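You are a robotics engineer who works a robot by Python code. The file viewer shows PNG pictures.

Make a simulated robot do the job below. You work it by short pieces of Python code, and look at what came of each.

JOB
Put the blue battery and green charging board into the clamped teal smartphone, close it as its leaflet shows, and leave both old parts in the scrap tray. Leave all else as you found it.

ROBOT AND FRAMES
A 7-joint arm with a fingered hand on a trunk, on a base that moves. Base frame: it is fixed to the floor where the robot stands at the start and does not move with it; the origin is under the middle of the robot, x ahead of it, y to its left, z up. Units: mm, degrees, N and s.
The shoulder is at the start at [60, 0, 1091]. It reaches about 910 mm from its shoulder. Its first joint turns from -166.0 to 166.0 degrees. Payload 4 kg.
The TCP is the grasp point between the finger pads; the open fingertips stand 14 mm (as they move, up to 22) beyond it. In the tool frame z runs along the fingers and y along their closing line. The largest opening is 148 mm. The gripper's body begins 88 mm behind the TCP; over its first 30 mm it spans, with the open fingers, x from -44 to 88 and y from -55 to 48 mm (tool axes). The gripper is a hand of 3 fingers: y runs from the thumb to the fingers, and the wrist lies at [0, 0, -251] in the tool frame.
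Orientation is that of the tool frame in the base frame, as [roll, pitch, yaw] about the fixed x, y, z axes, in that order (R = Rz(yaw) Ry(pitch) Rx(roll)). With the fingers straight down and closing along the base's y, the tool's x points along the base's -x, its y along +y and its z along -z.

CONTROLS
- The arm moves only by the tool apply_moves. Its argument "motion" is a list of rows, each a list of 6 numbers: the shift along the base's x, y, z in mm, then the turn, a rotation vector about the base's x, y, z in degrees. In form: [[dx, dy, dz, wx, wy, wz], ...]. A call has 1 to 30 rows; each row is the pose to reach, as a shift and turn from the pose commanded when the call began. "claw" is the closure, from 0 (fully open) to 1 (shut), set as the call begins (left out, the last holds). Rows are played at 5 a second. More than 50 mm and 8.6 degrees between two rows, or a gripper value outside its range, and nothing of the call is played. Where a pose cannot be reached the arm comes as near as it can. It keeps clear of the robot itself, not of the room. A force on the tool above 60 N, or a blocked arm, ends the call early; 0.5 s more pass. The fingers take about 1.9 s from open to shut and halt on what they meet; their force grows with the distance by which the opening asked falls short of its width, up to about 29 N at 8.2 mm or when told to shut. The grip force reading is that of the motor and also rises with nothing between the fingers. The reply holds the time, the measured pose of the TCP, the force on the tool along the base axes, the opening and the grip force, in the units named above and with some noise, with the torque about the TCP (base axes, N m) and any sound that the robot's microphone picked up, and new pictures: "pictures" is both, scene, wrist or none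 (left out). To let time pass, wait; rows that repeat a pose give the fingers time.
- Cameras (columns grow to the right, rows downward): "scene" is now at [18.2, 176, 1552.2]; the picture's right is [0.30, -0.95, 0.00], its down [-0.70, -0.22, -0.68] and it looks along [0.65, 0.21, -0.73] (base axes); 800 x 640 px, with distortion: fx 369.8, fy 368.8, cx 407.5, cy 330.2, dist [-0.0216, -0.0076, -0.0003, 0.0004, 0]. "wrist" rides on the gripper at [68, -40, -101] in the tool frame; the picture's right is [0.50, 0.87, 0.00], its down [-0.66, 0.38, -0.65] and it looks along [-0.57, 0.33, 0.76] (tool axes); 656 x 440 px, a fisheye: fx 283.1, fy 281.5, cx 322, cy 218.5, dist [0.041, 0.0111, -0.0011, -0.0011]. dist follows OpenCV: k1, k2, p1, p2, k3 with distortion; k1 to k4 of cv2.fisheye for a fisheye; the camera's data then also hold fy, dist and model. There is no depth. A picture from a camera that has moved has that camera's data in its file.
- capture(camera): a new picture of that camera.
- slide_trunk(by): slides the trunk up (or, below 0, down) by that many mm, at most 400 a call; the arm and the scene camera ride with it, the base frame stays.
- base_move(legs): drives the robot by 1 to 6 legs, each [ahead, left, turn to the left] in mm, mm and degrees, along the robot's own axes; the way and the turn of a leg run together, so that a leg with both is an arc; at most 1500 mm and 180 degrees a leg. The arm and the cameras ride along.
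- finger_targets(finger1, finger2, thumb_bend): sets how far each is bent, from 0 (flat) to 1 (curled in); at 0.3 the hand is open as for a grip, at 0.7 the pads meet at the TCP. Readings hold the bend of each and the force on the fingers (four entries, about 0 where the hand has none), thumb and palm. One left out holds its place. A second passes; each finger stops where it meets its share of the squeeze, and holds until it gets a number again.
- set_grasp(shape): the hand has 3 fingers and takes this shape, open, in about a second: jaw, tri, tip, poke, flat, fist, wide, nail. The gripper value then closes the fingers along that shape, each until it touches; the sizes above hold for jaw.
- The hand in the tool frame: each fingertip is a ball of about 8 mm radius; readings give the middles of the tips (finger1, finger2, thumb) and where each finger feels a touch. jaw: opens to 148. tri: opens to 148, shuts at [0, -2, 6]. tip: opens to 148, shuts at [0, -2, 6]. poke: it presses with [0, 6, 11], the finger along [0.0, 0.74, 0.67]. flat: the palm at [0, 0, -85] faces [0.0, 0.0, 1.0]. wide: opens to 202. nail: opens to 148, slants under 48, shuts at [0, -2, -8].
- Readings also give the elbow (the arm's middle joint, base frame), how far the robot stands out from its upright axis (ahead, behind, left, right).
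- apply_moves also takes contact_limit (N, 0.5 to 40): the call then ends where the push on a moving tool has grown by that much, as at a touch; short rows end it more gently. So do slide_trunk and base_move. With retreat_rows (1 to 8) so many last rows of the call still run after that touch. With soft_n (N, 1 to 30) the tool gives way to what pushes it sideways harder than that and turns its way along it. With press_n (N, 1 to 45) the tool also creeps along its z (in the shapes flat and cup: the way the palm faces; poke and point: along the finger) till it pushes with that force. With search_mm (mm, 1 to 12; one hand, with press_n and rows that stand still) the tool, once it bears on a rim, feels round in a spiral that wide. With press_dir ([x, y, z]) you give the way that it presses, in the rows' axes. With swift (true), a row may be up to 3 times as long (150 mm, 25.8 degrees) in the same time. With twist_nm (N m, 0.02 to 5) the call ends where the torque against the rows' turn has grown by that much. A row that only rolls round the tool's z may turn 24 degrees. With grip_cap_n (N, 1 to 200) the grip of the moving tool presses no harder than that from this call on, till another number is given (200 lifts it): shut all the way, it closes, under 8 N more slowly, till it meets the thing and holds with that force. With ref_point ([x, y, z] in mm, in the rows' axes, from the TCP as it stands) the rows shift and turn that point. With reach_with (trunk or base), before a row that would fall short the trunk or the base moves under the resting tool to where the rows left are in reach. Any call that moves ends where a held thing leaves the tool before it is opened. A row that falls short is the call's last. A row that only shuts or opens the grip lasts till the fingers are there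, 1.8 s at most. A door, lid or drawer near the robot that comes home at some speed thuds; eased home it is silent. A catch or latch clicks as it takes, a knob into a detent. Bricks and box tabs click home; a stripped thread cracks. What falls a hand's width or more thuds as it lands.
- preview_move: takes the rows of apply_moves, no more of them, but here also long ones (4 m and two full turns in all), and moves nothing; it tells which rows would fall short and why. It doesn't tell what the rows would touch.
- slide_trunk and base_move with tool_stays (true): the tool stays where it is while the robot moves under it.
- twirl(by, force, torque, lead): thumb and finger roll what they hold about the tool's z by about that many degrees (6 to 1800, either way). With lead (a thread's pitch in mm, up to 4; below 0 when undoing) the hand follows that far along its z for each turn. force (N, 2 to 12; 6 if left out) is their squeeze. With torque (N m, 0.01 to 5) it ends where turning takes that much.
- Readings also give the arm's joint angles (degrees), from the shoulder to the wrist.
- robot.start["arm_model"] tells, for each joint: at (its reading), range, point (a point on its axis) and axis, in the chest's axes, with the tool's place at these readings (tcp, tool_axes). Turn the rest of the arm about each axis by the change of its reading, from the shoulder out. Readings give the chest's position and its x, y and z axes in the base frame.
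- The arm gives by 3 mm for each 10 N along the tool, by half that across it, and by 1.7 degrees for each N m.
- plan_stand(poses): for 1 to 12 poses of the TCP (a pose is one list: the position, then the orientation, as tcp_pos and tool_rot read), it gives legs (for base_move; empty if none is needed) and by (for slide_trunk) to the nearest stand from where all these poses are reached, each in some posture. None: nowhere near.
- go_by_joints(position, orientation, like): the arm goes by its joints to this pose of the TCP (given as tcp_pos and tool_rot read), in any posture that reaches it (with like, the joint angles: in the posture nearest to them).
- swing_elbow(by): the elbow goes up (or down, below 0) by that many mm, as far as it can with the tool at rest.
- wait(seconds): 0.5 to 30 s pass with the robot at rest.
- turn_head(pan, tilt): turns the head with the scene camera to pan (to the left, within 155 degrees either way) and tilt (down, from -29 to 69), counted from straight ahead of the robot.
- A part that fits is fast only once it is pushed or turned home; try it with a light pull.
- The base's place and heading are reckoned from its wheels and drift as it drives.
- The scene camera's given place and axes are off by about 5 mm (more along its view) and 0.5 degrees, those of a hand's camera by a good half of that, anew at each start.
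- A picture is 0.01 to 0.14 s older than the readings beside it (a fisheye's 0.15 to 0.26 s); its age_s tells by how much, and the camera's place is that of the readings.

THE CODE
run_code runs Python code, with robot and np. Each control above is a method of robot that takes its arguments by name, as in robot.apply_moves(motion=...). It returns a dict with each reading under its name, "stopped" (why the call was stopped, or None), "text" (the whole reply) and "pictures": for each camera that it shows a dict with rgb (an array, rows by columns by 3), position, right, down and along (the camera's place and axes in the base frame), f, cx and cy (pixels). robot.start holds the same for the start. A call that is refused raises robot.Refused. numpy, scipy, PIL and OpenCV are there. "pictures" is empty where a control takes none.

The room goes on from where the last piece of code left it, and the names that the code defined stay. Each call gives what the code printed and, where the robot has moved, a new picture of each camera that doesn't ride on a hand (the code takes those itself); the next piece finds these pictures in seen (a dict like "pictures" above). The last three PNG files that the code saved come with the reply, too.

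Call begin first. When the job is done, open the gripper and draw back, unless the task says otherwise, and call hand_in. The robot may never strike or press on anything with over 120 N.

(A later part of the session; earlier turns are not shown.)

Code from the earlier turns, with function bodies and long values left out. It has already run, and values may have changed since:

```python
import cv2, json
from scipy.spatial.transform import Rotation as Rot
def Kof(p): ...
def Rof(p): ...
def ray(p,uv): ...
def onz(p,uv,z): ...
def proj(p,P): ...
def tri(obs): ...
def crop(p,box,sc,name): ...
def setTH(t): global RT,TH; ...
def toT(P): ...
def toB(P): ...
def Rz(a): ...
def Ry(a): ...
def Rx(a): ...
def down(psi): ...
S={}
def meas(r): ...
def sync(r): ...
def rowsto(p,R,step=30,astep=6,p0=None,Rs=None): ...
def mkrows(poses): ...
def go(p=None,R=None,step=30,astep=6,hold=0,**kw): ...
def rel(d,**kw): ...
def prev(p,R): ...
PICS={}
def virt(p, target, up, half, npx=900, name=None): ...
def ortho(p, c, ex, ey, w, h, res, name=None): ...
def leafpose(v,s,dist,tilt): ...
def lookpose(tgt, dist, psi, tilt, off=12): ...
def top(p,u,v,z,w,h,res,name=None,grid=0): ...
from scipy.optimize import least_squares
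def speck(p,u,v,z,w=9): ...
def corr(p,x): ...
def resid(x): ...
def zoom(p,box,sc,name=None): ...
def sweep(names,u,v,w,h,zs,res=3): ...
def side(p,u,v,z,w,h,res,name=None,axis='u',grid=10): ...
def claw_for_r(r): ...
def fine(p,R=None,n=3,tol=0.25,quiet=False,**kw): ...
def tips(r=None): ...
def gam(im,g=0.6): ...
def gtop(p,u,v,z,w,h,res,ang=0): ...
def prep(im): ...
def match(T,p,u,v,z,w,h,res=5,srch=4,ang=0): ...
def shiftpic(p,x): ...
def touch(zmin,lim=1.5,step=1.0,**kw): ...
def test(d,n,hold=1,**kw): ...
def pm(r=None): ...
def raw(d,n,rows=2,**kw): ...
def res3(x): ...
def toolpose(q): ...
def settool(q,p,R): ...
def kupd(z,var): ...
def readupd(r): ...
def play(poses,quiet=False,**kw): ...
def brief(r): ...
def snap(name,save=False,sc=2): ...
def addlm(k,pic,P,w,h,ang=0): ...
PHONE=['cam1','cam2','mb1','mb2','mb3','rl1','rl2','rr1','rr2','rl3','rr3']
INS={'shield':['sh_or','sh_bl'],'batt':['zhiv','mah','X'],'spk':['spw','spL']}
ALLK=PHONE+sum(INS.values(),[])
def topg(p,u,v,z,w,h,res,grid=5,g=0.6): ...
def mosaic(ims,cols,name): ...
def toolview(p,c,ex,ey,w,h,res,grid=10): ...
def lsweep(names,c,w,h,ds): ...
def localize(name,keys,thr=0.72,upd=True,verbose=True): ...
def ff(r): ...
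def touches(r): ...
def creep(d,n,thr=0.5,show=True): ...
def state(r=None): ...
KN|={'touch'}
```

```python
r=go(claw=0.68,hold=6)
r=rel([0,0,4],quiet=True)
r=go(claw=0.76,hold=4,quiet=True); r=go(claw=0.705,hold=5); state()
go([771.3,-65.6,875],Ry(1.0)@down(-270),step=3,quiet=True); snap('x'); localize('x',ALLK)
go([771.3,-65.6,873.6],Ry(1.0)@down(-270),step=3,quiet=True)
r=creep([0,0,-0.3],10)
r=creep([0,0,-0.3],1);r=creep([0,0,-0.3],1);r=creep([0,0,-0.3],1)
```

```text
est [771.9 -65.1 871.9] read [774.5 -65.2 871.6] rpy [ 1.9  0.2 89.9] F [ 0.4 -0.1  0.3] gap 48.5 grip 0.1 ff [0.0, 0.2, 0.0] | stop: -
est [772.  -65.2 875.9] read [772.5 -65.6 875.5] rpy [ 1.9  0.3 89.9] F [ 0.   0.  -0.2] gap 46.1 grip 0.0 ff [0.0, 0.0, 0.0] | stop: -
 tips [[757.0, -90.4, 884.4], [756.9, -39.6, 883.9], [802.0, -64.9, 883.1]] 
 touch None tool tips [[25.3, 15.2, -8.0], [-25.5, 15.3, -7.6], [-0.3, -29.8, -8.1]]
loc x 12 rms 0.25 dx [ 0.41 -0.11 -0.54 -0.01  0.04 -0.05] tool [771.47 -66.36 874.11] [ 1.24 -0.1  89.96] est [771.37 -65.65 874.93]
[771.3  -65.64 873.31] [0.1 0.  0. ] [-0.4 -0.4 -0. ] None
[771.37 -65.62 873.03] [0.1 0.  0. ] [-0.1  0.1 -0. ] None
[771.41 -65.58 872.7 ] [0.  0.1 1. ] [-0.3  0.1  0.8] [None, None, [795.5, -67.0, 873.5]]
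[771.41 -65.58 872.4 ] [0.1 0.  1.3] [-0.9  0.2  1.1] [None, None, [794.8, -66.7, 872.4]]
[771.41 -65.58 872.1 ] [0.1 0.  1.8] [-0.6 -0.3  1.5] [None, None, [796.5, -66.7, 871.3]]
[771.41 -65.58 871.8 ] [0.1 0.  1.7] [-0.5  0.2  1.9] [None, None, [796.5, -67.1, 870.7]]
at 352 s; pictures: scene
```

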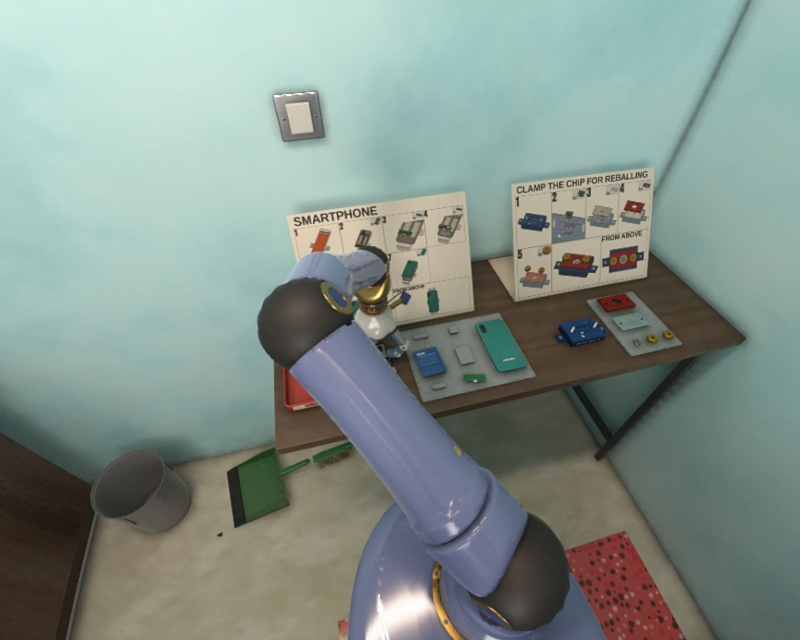

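```python
go([771.3,-65.6,874],Ry(0.4)@down(-270),step=3,quiet=True)
r=creep([0,0,-0.3],10,thr=0.4)
r=rel([0,0,0.25],hold=2)
r=go(claw=0.92,grip_cap_n=7,hold=10); state()
snap('x',True); localize('x',ALLK,upd=False); state()
```

```text
[771.33 -65.57 873.63] [0.  0.1 0. ] [ 0.8 -0.  -0.2] None
[771.34 -65.54 873.2 ] [0.1 0.  0.1] [ 0.1  0.1 -0.4] None
[771.33 -65.57 872.9 ] [0.  0.  0.1] [0.1 0.2 0.2] None
[771.35 -65.63 872.66] [0.  0.  0.1] [-0.4 -0.5  0.5] None
[771.35 -65.63 872.36] [0.  0.5 0. ] [-0.1  0.   0.5] [None, [760.5, -42.7, 872.9], None]
est [771.3 -65.6 872.6] read [771.6 -66.4 873.5] rpy [ 0.3  0.1 89.9] F [-0.2  0.1  0.7] gap 42.7 grip 0.1 ff [0.0, 0.4, 0.1] | stop: -
est [771.4 -65.7 872.7] read [771.5 -66.1 873.6] rpy [ 0.3  0.1 89.9] F [-0.3  0.7  1.4] gap 35.8 grip 7.0 ff [6.4, 7.0, 3.2] | stop: -
 tips [[759.1, -89.0, 880.0], [758.5, -40.7, 881.2], [796.1, -66.3, 881.2]] 
 touch [[757.4, -82.8, 872.6], [757.1, -47.1, 873.1], [789.9, -66.3, 874.3]] tool tips [[23.3, 12.3, -7.3], [-25.0, 12.9, -8.5], [0.6, -24.7, -8.7]]
loc x 11 rms 0.25 dx [0.03 0.13 0.09 0.04 0.03 0.07] tool [770.11 -65.62 872.56] [ 0.39  0.12 89.97] est [771.36 -65.66 872.65]
 tips [[759.1, -89.0, 880.0], [758.5, -40.7, 881.2], [795.8, -66.4, 881.0]] 
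 touch [[757.8, -82.4, 872.5], [757.5, -48.0, 873.4], [790.4, -66.6, 875.1]] tool tips [[23.3, 12.3, -7.3], [-25.0, 12.9, -8.5], [0.7, -24.4, -8.5]]
at 361 s; pictures: scene, x.png
```

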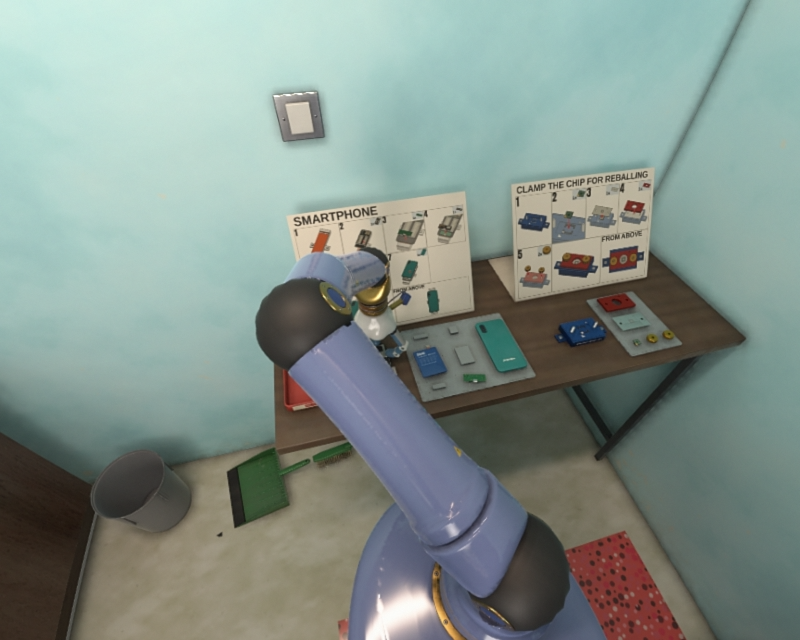

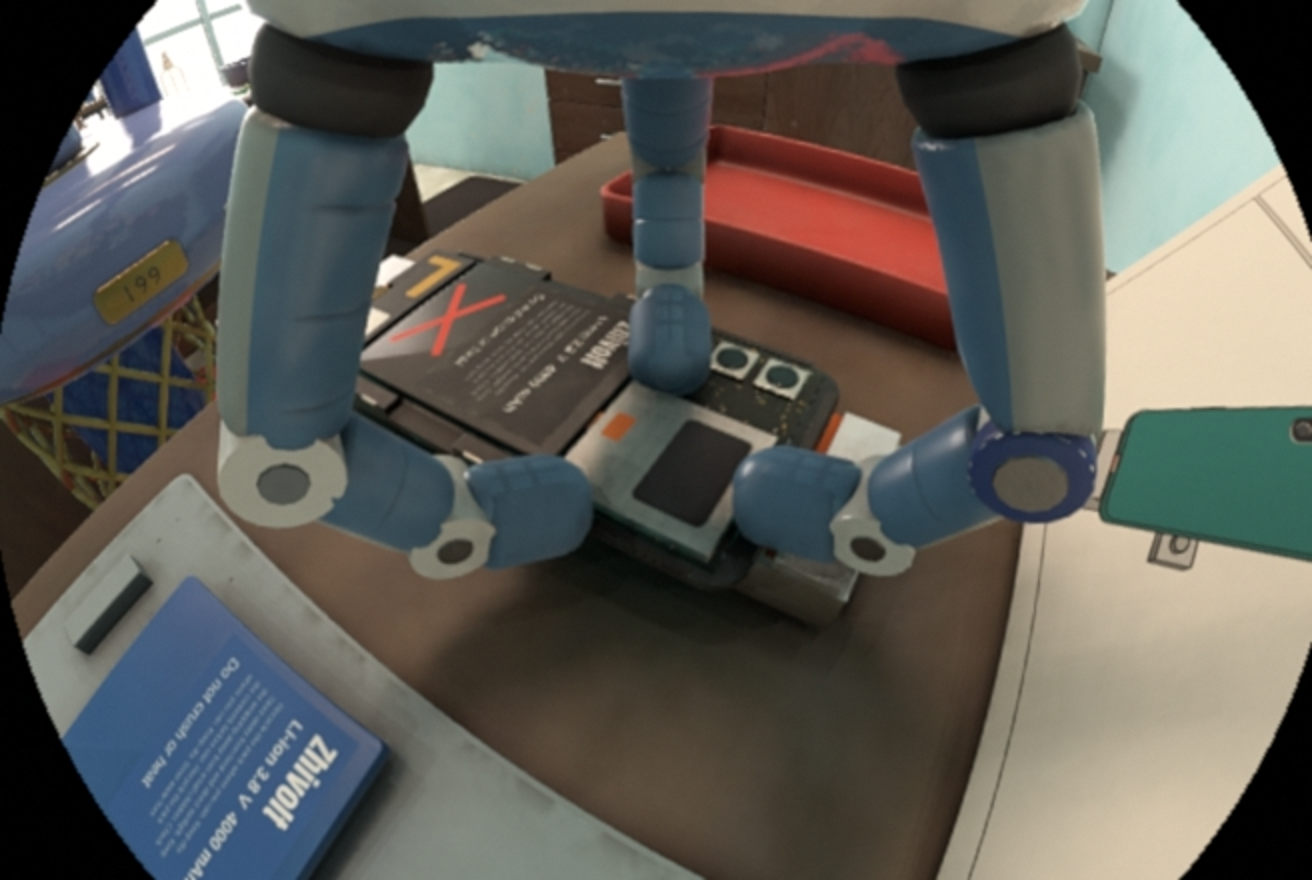

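```python
for i in range(10):
    r=rel([0,0,0.8],hold=2); state()
    if 'heard' in r['text'] or r['stopped']: break
snap('x',True); localize('x',PHONE+INS['batt']+INS['spk'],upd=False);
```

```text
est [771.4 -65.7 873.5] read [771.9 -66.2 873.7] rpy [ 0.5  0.  90.1] F [-2.7  0.8  0. ] gap 35.6 grip 7.1 ff [7.0, 7.4, 3.5] | stop: -
 tips [[758.7, -88.8, 880.7], [758.6, -40.7, 882.1], [794.9, -65.6, 880.9]] 
 touch [[757.1, -82.7, 873.9], [756.2, -46.9, 873.5], [790.3, -66.3, 874.1]] tool tips [[23.1, 12.7, -7.1], [-25.0, 12.9, -8.5], [-0.1, -23.5, -7.6]]
est [771.5 -65.7 874.2] read [773.2 -65.6 872.7] rpy [ 0.4  0.  90. ] F [-1.1 -0.1 -1.7] gap 35.4 grip 7.1 ff [6.3, 6.4, 1.8] | stop: -
 tips [[759.0, -88.2, 881.0], [758.7, -40.7, 882.8], [795.3, -66.6, 883.4]] 
 touch [[756.5, -82.0, 874.2], [756.3, -47.5, 874.5], [788.5, -67.5, 875.6]] tool tips [[22.5, 12.6, -6.7], [-25.0, 12.9, -8.5], [0.9, -23.7, -9.3]]
est [771.5 -65.7 875.1] read [771.5 -65.4 876. ] rpy [ 0.4  0.  90. ] F [0.2 0.1 0. ] gap 35.6 grip 7.2 ff [7.3, 7.1, 1.1] | stop: -
    ['heard: pop']
 tips [[758.8, -88.9, 883.4], [758.7, -40.7, 883.7], [795.3, -66.6, 884.2]] 
 touch [[757.7, -83.0, 874.6], [756.3, -47.3, 875.4], [789.7, -64.8, 875.8]] tool tips [[23.2, 12.8, -8.2], [-25.0, 12.9, -8.5], [0.9, -23.7, -9.3]]
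loc x 10 rms 0.12 dx [ 0.15  0.36 -1.53 -0.01 -0.04 -0.05] tool [770.86 -65.38 876.01] [ 0.38  0.14 89.91] est [771.52 -65.67 875.09]
at 365 s; pictures: scene, x.png
```

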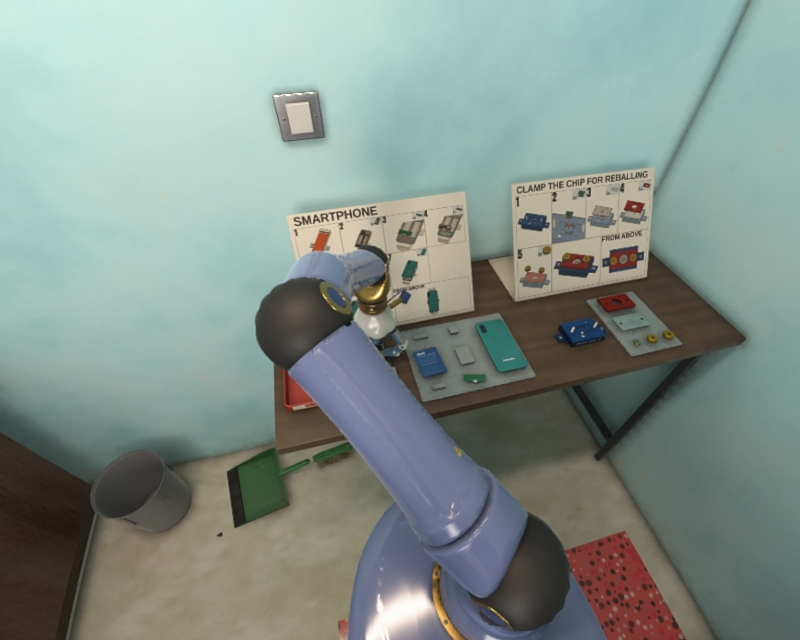

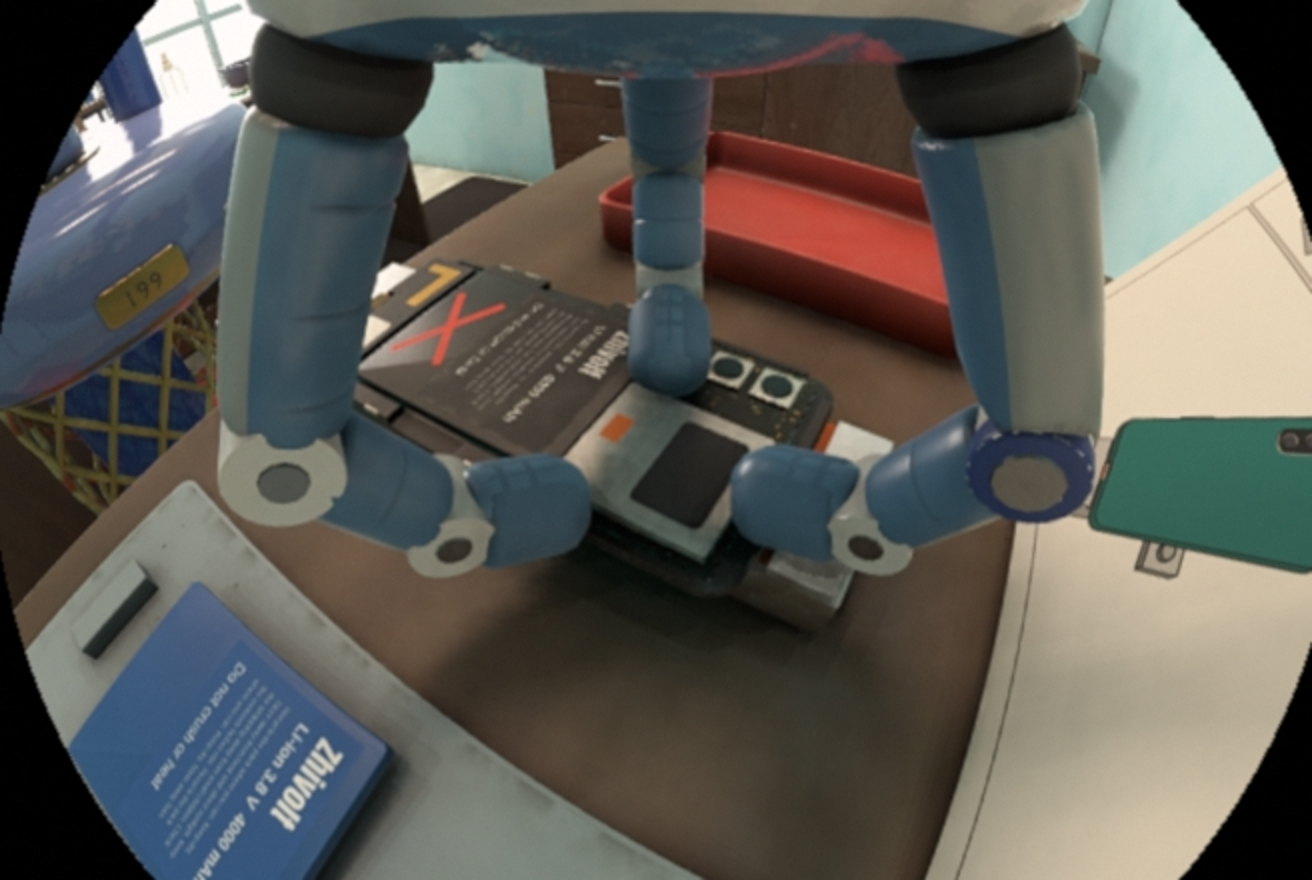

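```python
r=rel([0,0,12],step=2,hold=1); state()
PARTS={}
def defpart(name,c,pic,feats):
    # feats: (u,v,z,w,h) in map coords as seen in pic
    c=np.array(c,float)
    PARTS[name]=dict(c=c,f=[(np.array(f[:3])-c,f[3],f[4],prep(gtop(pic,*f[:3],f[3],f[4],5))) for f in feats])
def pmatch(T,p,P,R,w,h,srch):
    res=5
    im=prep(ortho(p,P,R@[0,-1,0],R@[1,0,0],w+2*srch,h+2*srch,res))
    m=cv2.matchTemplate(im,T,cv2.TM_CCOEFF_NORMED)
    i,j=np.unravel_index(m.argmax(),m.shape)
    if min(i,j)<1 or i>m.shape[0]-2 or j>m.shape[1]-2: return None,0
    di=.5*(m[i-1,j]-m[i+1,j])/(m[i-1,j]-2*m[i,j]+m[i+1,j]); dj=.5*(m[i,j-1]-m[i,j+1])/(m[i,j-1]-2*m[i,j]+m[i,j+1])
    return P+R@np.array([srch-(i+di)/res,srch-(j+dj)/res,0]),m[i,j]
def partpose(name,pics,c0,R0_=None,sig=(3,3,1.5,3,3,5),thr=0.75,srch=4,verbose=True):
    if not isinstance(pics,list): pics=[pics]
    R0_=np.eye(3) if R0_ is None else R0_; c0=np.array(c0,float); x=np.zeros(6)
    pose=lambda x:(c0+x[:3],Rot.from_rotvec(x[3:],degrees=True).as_matrix()@R0_)
    for it in range(3):
        c,R=pose(x); ob=[]
        for p in pics:
            for k,(d,w,h,T) in enumerate(PARTS[name]['f']):
                Pm,sc=pmatch(T,p,c+R@d,R,w,h,srch if it==0 else 2)
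                if sc>thr: ob.append((p,d,proj(p,toB(Pm))[0],k))
        if len(ob)<2: print('partpose: too few'); return None
        def f(x):
            c,R=pose(x)
            return np.concatenate([(proj(p,toB(c+R@d))[0]-uv)/0.2 for p,d,uv,_ in ob]+[x/np.array(sig)])
        so=least_squares(f,x,loss='soft_l1'); x=so.x
    c,R=pose(x); sd=np.sqrt(np.diag(np.linalg.inv(so.jac.T@so.jac)))
    if verbose: print(name,[o[3] for o in ob],'rms',(np.sqrt((f(x)[:-6]**2).mean())*.2).round(2),'c',c.round(2),'rpy',Rot.from_matrix(R).as_euler('xyz',degrees=True).round(2),'sd',sd.round(2),'| to seat',(c-PARTS[name]['c']).round(2))
    return c,R
zs=875.02
defpart('shield',[770.25,-65.55,zs],PICS['o0'],[(756.1,-63.3,zs,12,9),(769.8,-53.6,zs,7,7),(769.8,-77.6,zs,7,7),(784.5,-53.6,zs,7,7),(784.5,-77.6,zs,7,7),(756.1,-59.5,zs,6,8),(756.1,-67,zs,6,8)])
for n in ['o2','o3','o6']: partpose('shield',PICS[n],PARTS['shield']['c'])
snap('x',True); q=localize('x',PHONE+INS['batt']+INS['spk'])
c,R=partpose('shield',q,[770.25,-65.55,889.5])
```

```text
est [771.6 -65.8 887. ] read [772.1 -67.2 886. ] rpy [ 0.4  0.  90. ] F [-0.3  0.4 -0.7] gap 34.8 grip 6.6 ff [7.1, 7.2, 0.8] | stop: -
 tips [[760.2, -88.3, 896.1], [758.7, -40.8, 895.6], [795.2, -65.7, 894.7]] 
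 touch [[757.8, -83.4, 886.7], [756.7, -47.9, 887.3], [790.4, -70.1, 888.0]] tool tips [[22.5, 11.4, -9.0], [-25.0, 12.9, -8.5], [-0.1, -23.6, -7.9]]
shield [0, 1, 2, 3, 4, 5, 6] rms 0.07 c [769.59 -65.49 875.86] rpy [0.15 0.05 0.15] sd [0.5  0.08 0.6  0.5  0.48 0.2 ] | to seat [-0.66  0.06  0.84]
shield [0, 1, 2, 3, 4, 5, 6] rms 0.06 c [770.12 -65.08 875.68] rpy [ 0.17  0.24 -0.04] sd [0.09 0.3  0.41 0.5  0.5  0.26] | to seat [-0.13  0.47  0.66]
shield [0, 1, 2, 3, 4, 5, 6] rms 0.07 c [770.83 -65.55 876.13] rpy [ 1.02 -0.72 -0.3 ] sd [0.2  0.05 0.41 0.68 0.52 0.2 ] | to seat [0.58 0.   1.11]
loc x 9 rms 0.25 dx [ 0.12  1.03  0.45  0.03  0.01 -0.05] tool [770.95 -66.55 887.19] [ 0.32  0.11 89.85] est [771.56 -65.78 887.01]
shield [0, 1, 2, 3, 4, 5, 6] rms 0.21 c [769.93 -66.08 888.56] rpy [ 0.46 -0.95  0.01] sd [0.16 0.26 0.37 0.54 0.44 0.2 ] | to seat [-0.32 -0.53 13.54]
at 368 s; pictures: scene, x.png
```

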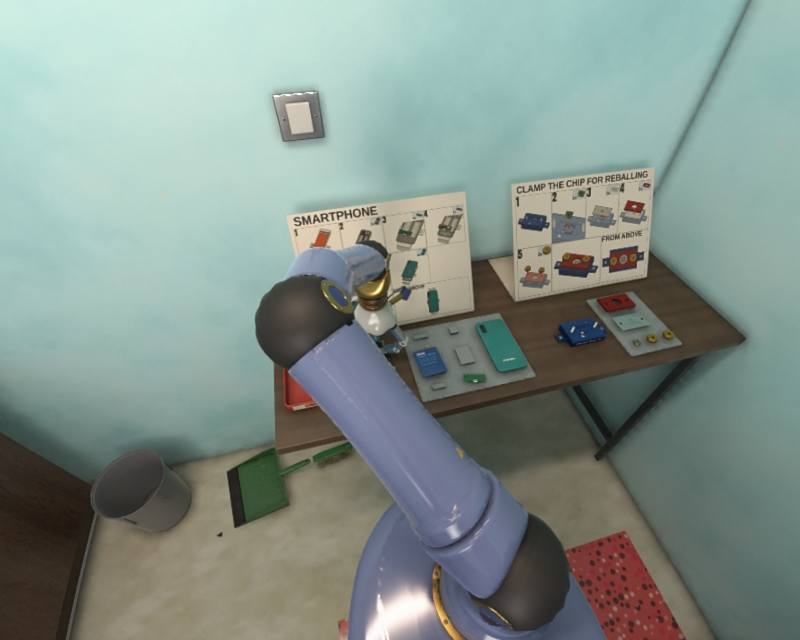

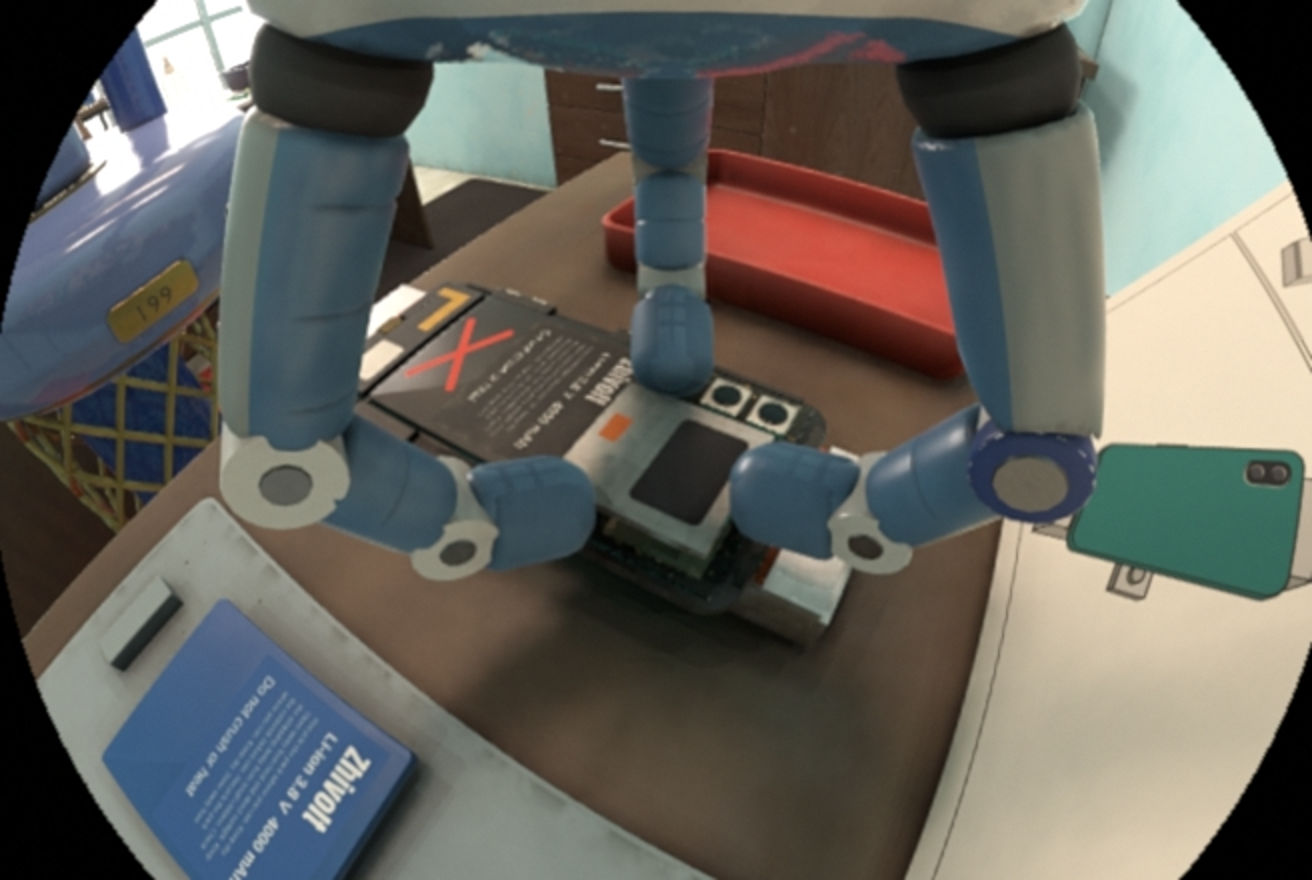

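```python
tp,tR=toolpose(q); SH_IN=(tR.T@(c-tp),tR.T@R); print(SH_IN[0])
mosaic([topg(PICS[n],802,-222,zz,130,44,6,g=1) for zz in (860,862.5) for n in ['m1','m2','m4']],2,'a.png')
go([771,-66,905],step=6,quiet=True)
go([780,-165,905],down(-180),step=12,astep=4,quiet=True)
r=go([800,-264,890],down(-90),step=12,astep=4); state()
snap('x',True);
```

```text
[-0.46  1.03 -1.37]
est [ 800.6 -264.   890. ] read [ 800.9 -264.   890. ] rpy [ -0.1  -0.1 -90.1] F [-0.2  0.4  0.4] gap 34.7 grip 7.2 ff [6.7, 6.6, 1.9] | stop: -
 tips [[812.4, -241.1, 898.8], [811.8, -288.3, 897.1], [776.7, -263.8, 898.0]] 
 touch [[813.2, -247.2, 891.0], [813.3, -282.9, 889.7], [782.1, -262.0, 890.7]] tool tips [[22.9, 11.8, -8.8], [-24.3, 11.2, -7.1], [0.2, -23.9, -8.0]]
at 380 s; pictures: scene, a.png, x.png
```

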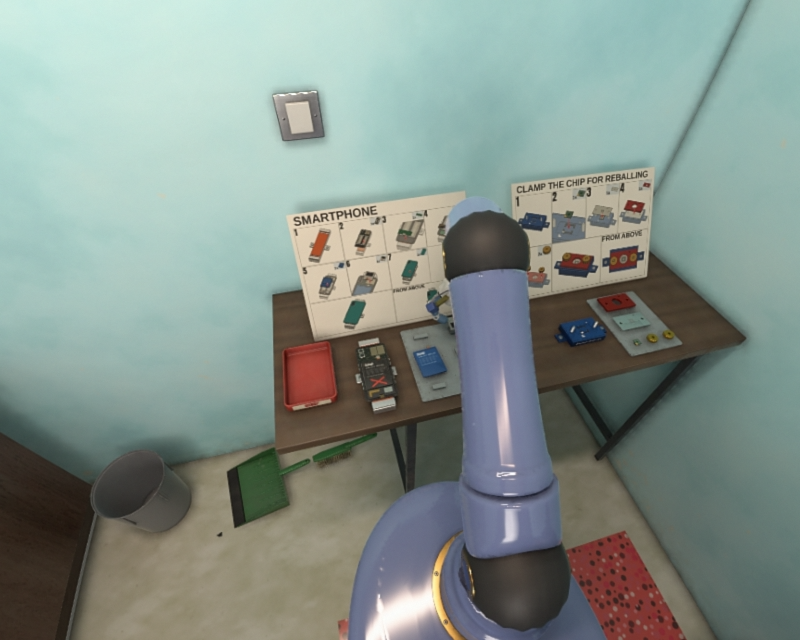

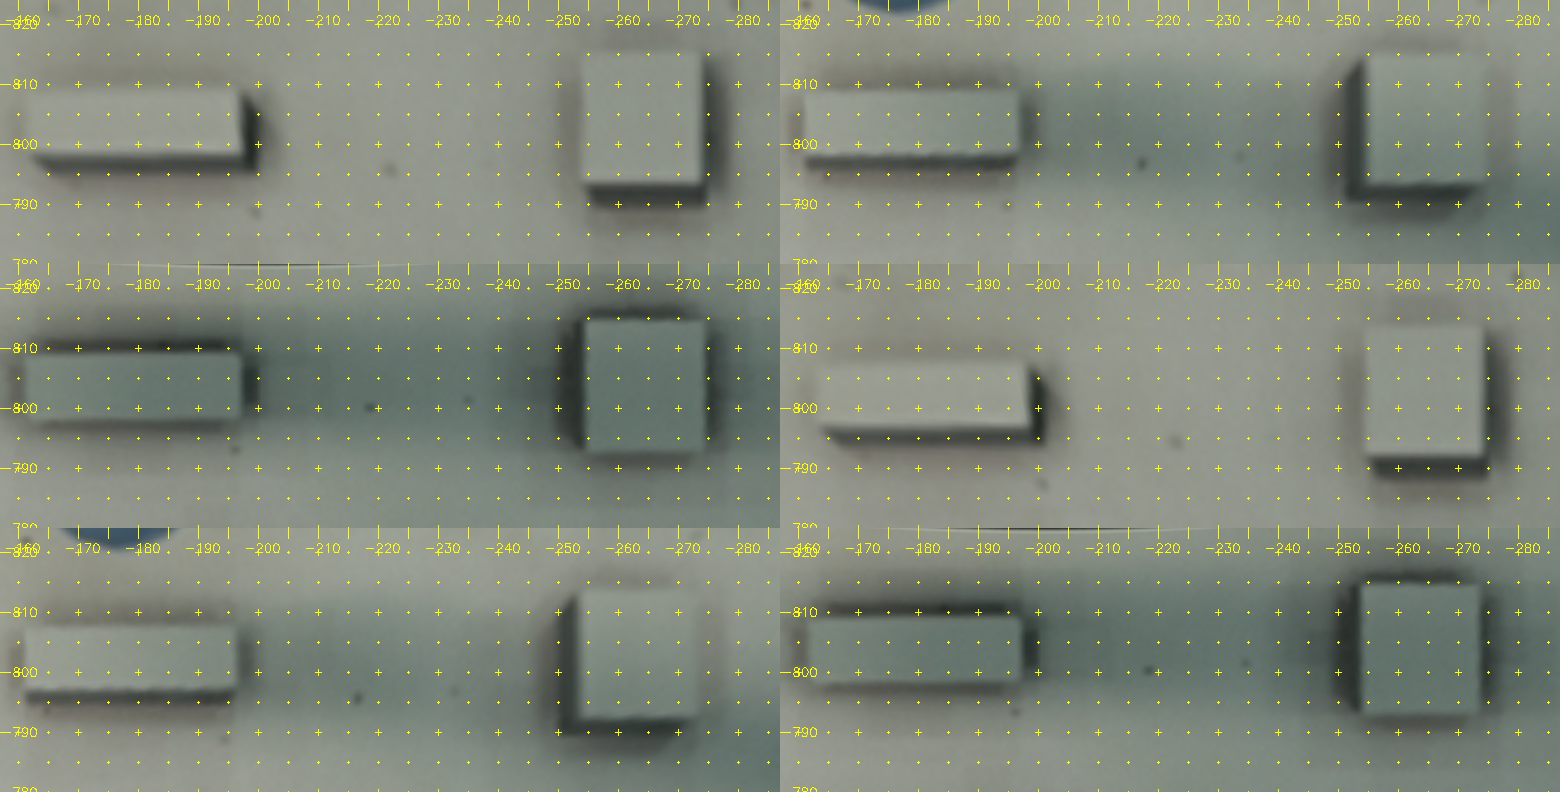

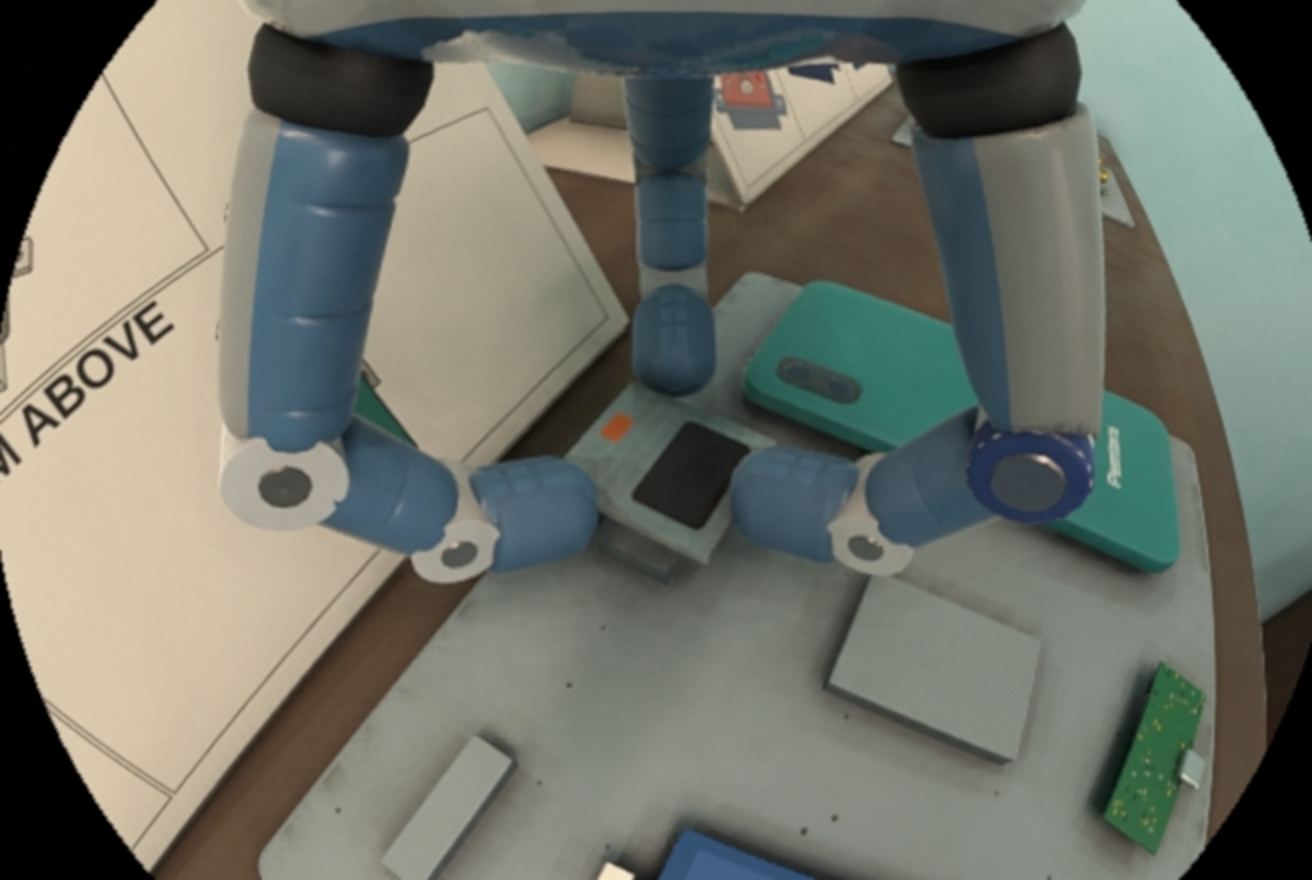

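```python
def Fm(r): return toT(r.get('mean force',r['contact_force']))
def lower(dz,n,thr=0.8,hold=4):
    for i in range(n):
        r=rel([0,0,-dz],hold=hold,quiet=True); F=Fm(r)
        print(S['p'].round(2),ff(r),F.round(1),[l for l in r['text'].split('\n') if 'heard' in l],r['stopped'] or '')
        if F[2]>thr or r['stopped']: break
    return r
go([803,-263.8,872],down(-90),step=4,quiet=True)
go([803,-263.8,863.5],down(-90),step=2)
r=lower(0.5,10)
snap('x',True);
```

```text
est [ 803.2 -264.2  863.4] read [ 803.8 -265.4  863. ] rpy [ -0.1  -0.1 -90.1] F [ 0.4 -0.6 -0.8] gap 35.0 grip 7.2 ff [7.4, 7.5, 1.5] | stop: -
[ 803.24 -264.25  862.86] [7.4 7.5 1.5] [-0.2 -0.2 -0. ] [] 
[ 802.8  -264.14  862.64] [7.4 7.5 1.6] [0.1 0.3 0.2] [] 
[ 802.8  -264.14  862.14] [7.9 8.  1.3] [ 0.  -0.  -0.3] [] 
[ 802.79 -263.94  861.59] [7.8 7.9 1.4] [-0.3  0.2  0.4] [] 
[ 802.79 -263.94  861.09] [7.9 8.  1.1] [-0.3  0.1  0.6] [] 
[ 802.79 -263.94  860.59] [8.3 8.4 1.1] [ 0.4 -0.3  0.5] [] 
[ 802.77 -263.79  860.11] [8.2 8.6 3.2] [0.1 0.1 2.6] []
at 391 s; pictures: scene, x.png
```

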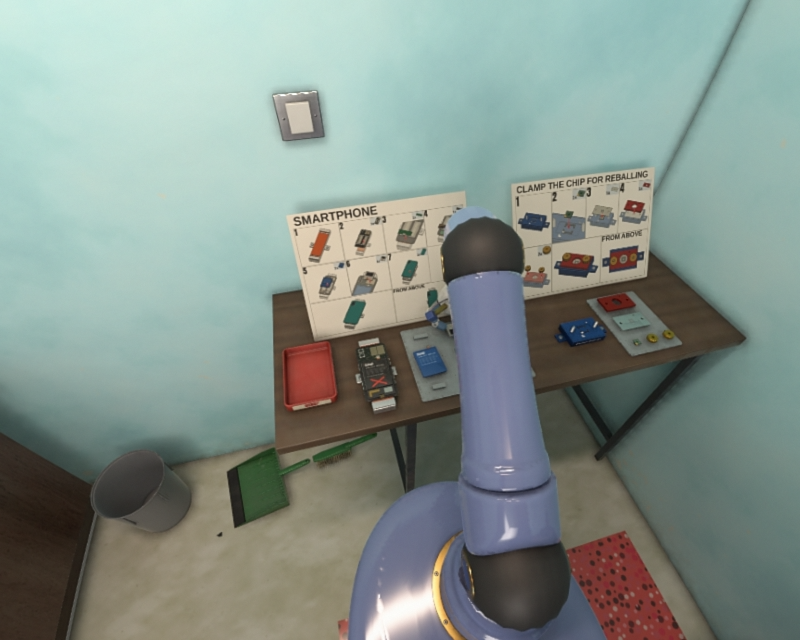

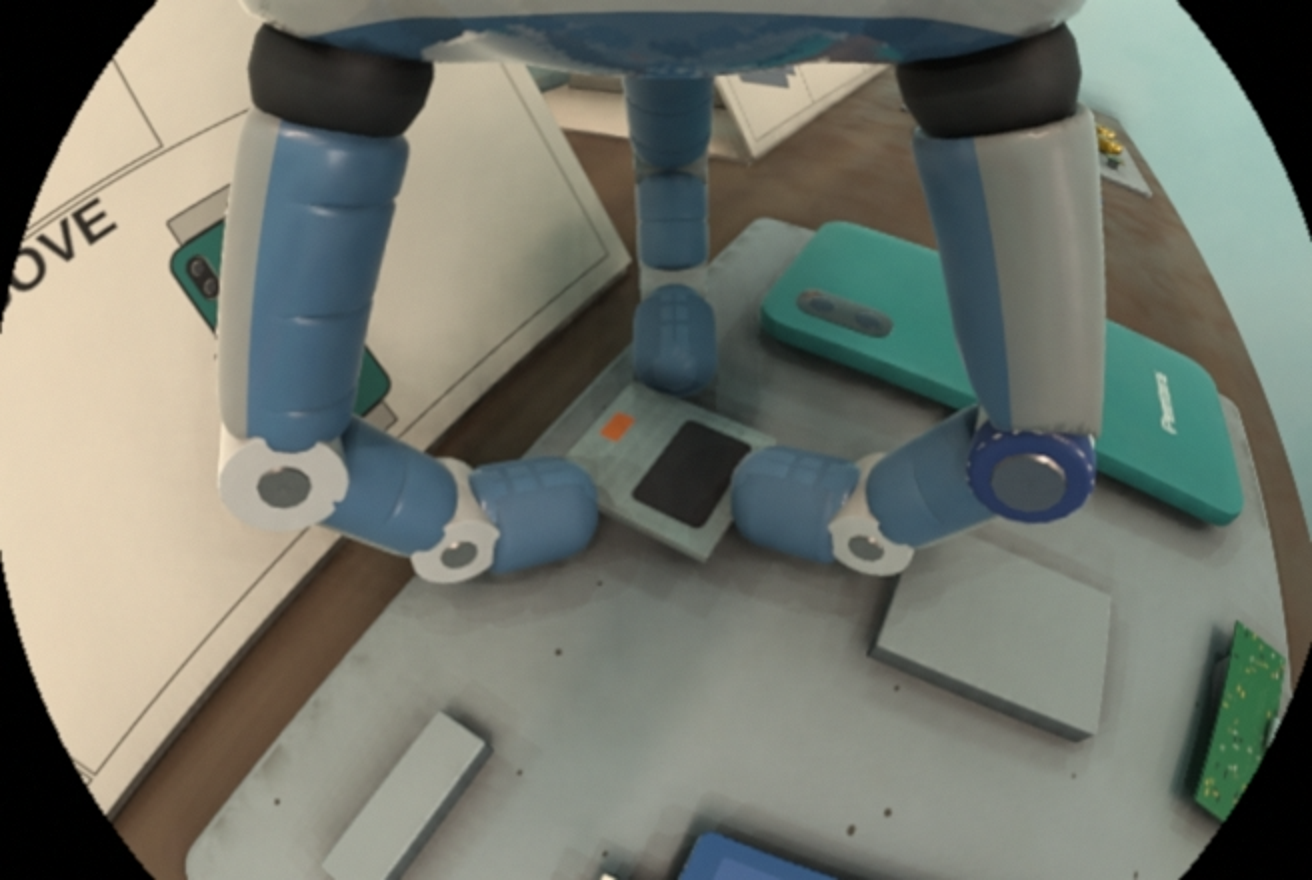

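```python
rel([0,0,0.4],quiet=True)
SH_PLACE=(S['p'].copy(),S['R'].copy())
r=go(claw=0.68,hold=6)
r=rel([0,0,10],step=2,quiet=True); snap('sh_rest',True)
partpose('shield',PICS['sh_rest'],[804,-264.3,861.7],Rz(180))
go([780,-230,920],quiet=True,step=15)
robot.set_grasp(shape='jaw')
for nm,p,psi in [('b0',[745,-52,900],-120),('b1',[745,-52,900],-210),('b2',[740,-52,900],-30)]:
    go(np.array(p)+[0,0,10],down(psi),quiet=True); go(p,quiet=True); snap(nm); localize(nm,PHONE+INS['batt']+INS['spk'])
mosaic([topg(PICS[n],768,-52,874,84,66,8) for n in ['b0','b1','b2']]+[cv2.resize(gam(zoom(PICS['b0'],(215,190,383,322),4)),(672,528))],2,'a.png')
```

```text
est [ 802.7 -263.8  860.3] read [ 802.2 -263.7  859.4] rpy [  0.   -0.1 -90.1] F [-0.  -0.1  0.4] gap 48.3 grip 0.2 ff [0.1, 0.1, 0.0] | stop: -
shield [0, 1, 2, 3, 4, 5, 6] rms 0.06 c [ 803.21 -264.69  864.14] rpy [  0.32  -0.13 179.94] sd [0.14 0.24 0.37 0.47 0.39 0.19] | to seat [  32.96 -199.14  -10.88]
loc b0 14 rms 0.17 dx [ 0.02  0.02  0.43  0.01  0.   -0.06] tool [743.93 -53.31 900.87] [   0.14   -0.16 -119.61] est [744.68 -52.35 900.49]
loc b1 12 rms 0.2 dx [ 0.1  -0.23  0.07 -0.01 -0.   -0.  ] tool [744.97 -51.92 899.79] [ -0.18   0.08 149.91] est [745.1  -51.66 899.29]
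loc b2 16 rms 0.17 dx [ 0.75  0.05  0.08  0.08 -0.06 -0.  ] tool [738.6  -51.81 900.54] [ 0.03 -0.32 54.75] est [739.26 -51.69 900.18]
at 410 s; pictures: scene, sh_rest.png, a.png
```

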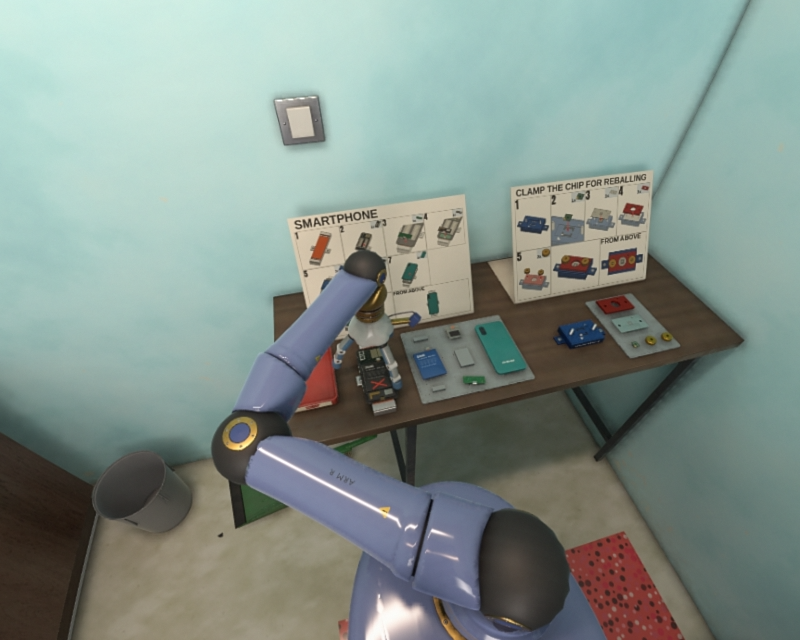

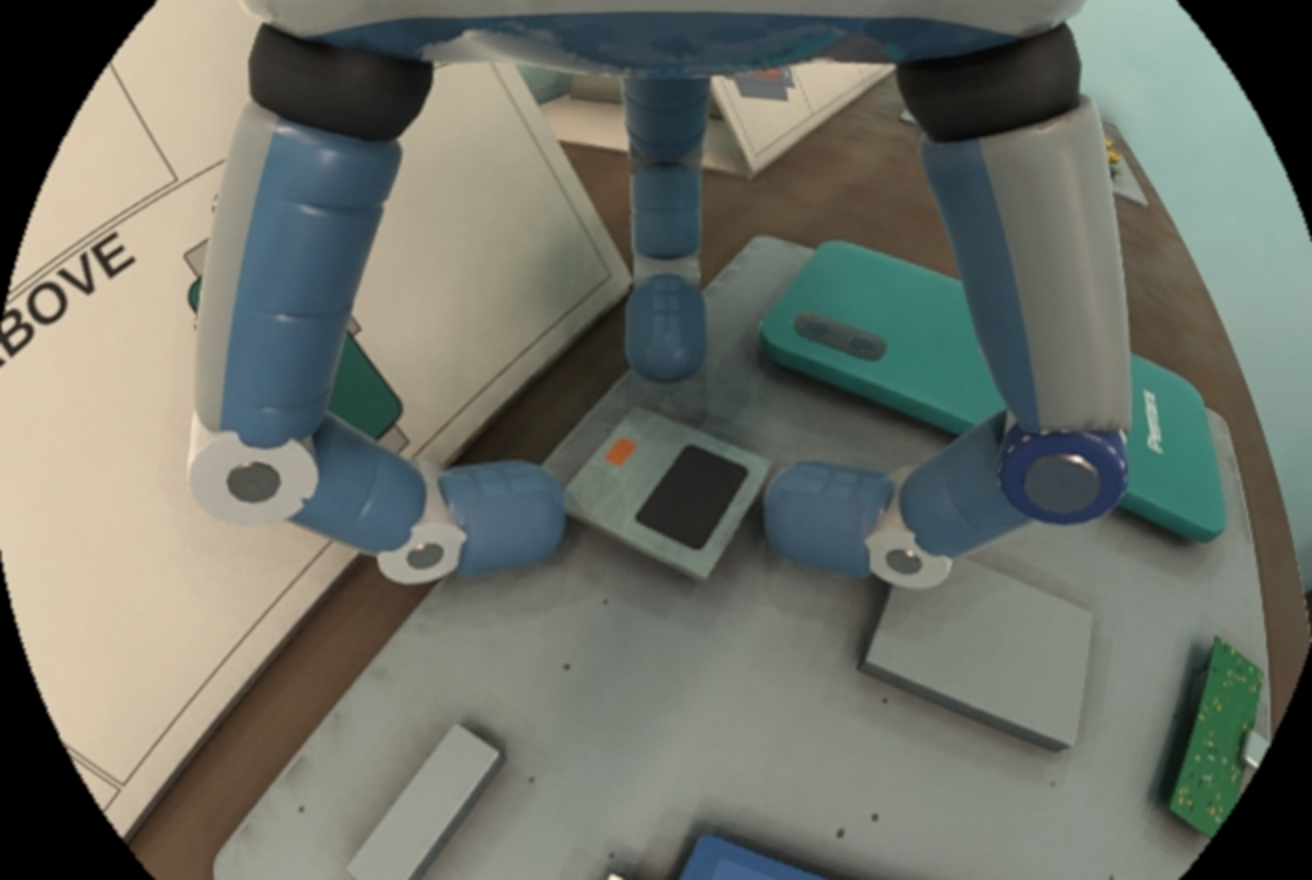

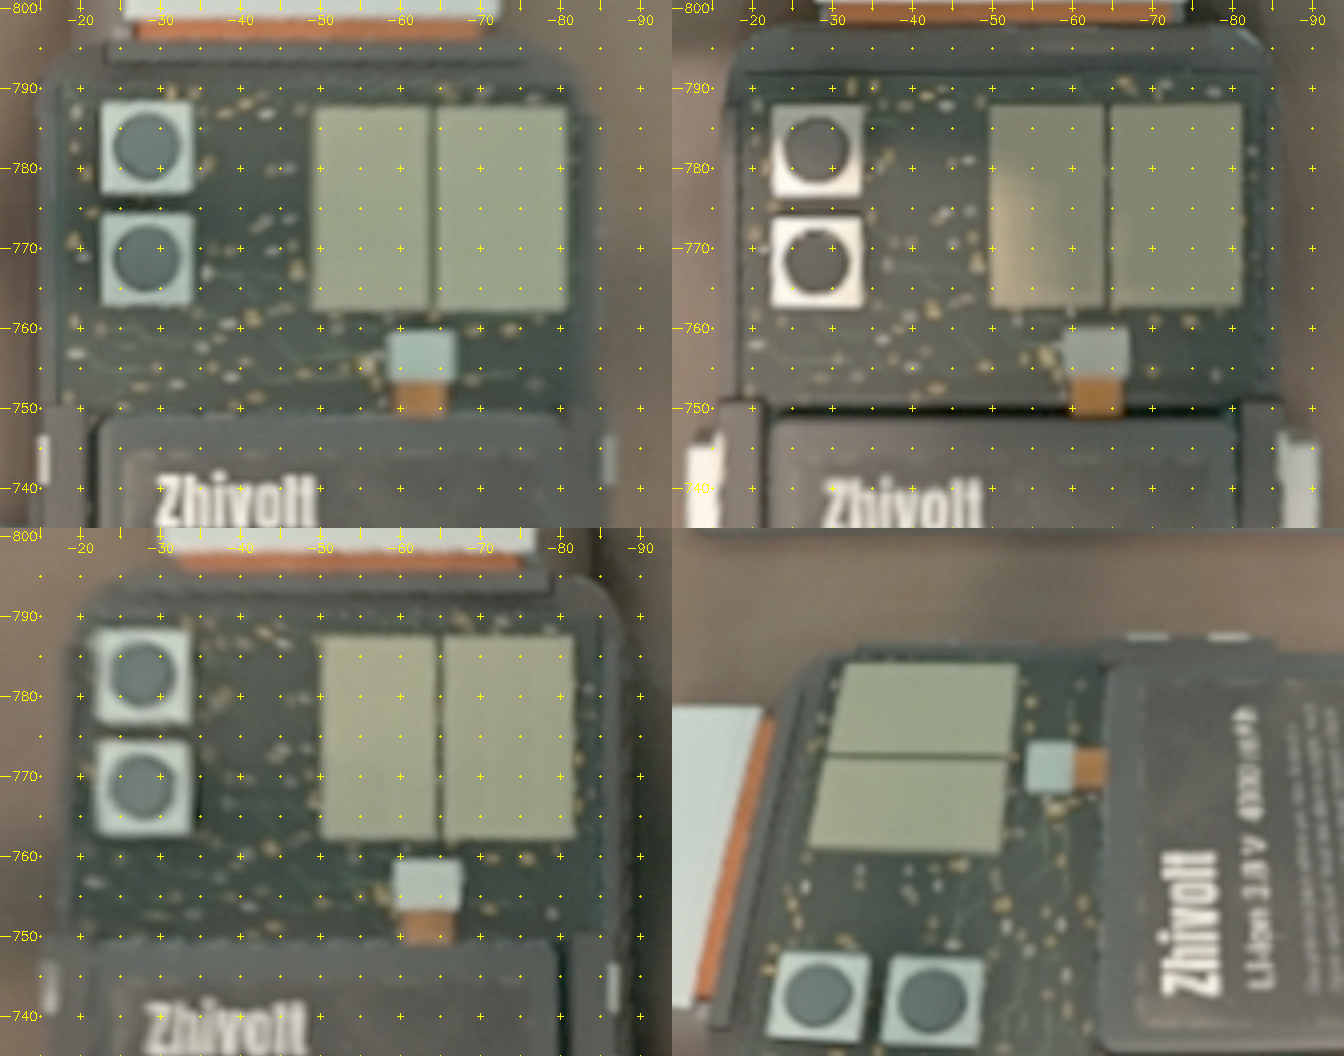

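```python
print(S['r']['text'])
r=robot.apply_moves(motion=[[0,0,5,0,0,0],[0,0,10,0,0,0]]); print(r['text'])
```

```text
time_s: 410.3
tcp_pos: [702.8, 232.6, 900.3]
tool_rot: [180.0, 0.3, -103.0]
contact_force: [-0.1, 0.2, 0.3]
mean force: [-0.16, -0.13, -0.14]
wrist_torque: [0.0, -0.01, -0.01]
finger_gap: 146.8
grip_force: 0.1
shape: jaw
bend: [0.3, 0.3, 0.31]
finger forces: [0.1, 0.1, 0.0, 0.1, 0.0, 0.0]
fingertips: [[70.7, 41.1, 5.7], [-70.8, 40.8, 5.9], [0.2, -81.5, 5.3]]
joint angles: [-58.1, 88.3, -97.0, 102.0, 87.2, 96.4, 172.1]
elbow: [388.1, 311.3, 1113.4]
trunk travel left (down, up): [-534.0, 56.0]
robot x, y, heading: [250.8, -38.6, 23.4]
stands out: [604.0, 354.0, 337.0, 327.0]
chest position: [248.0, -38.4, 1097.7]
chest axes: [[0.9187, 0.3951, -0.0001], [-0.3951, 0.9187, -0.0002], [0.0, 0.0002, 1.0]]
head pan, tilt: [-15.0, 48.1]
time_s: 411.1
tcp_pos: [704.1, 232.1, 909.6]
tool_rot: [-179.9, 0.3, -103.0]
contact_force: [-0.8, -0.2, -1.2]
wrist_torque: [0.0, -0.02, -0.02]
finger_gap: 146.8
grip_force: 0.1
shape: jaw
bend: [0.3, 0.3, 0.31]
finger forces: [0.1, 0.0, 0.0, 0.0, 0.0, 0.0]
fingertips: [[70.7, 41.1, 5.7], [-70.8, 40.8, 5.9], [0.2, -81.5, 5.3]]
joint angles: [-58.0, 87.3, -97.7, 101.7, 86.1, 96.9, 172.2]
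elbow: [389.9, 311.0, 1121.6]
joints allow a turn about the tool's z of: [0.0, -360.0]
trunk travel left (down, up): [-534.0, 56.0]
robot x, y, heading: [250.8, -38.6, 23.4]
stands out: [604.0, 354.0, 336.0, 327.0]
chest position: [247.9, -38.4, 1097.7]
chest axes: [[0.9187, 0.3951, 0.0], [-0.3951, 0.9187, -0.0001], [0.0, 0.0001, 1.0]]
head pan, tilt: [-15.0, 48.1]
at 411 s; pictures: scene
```

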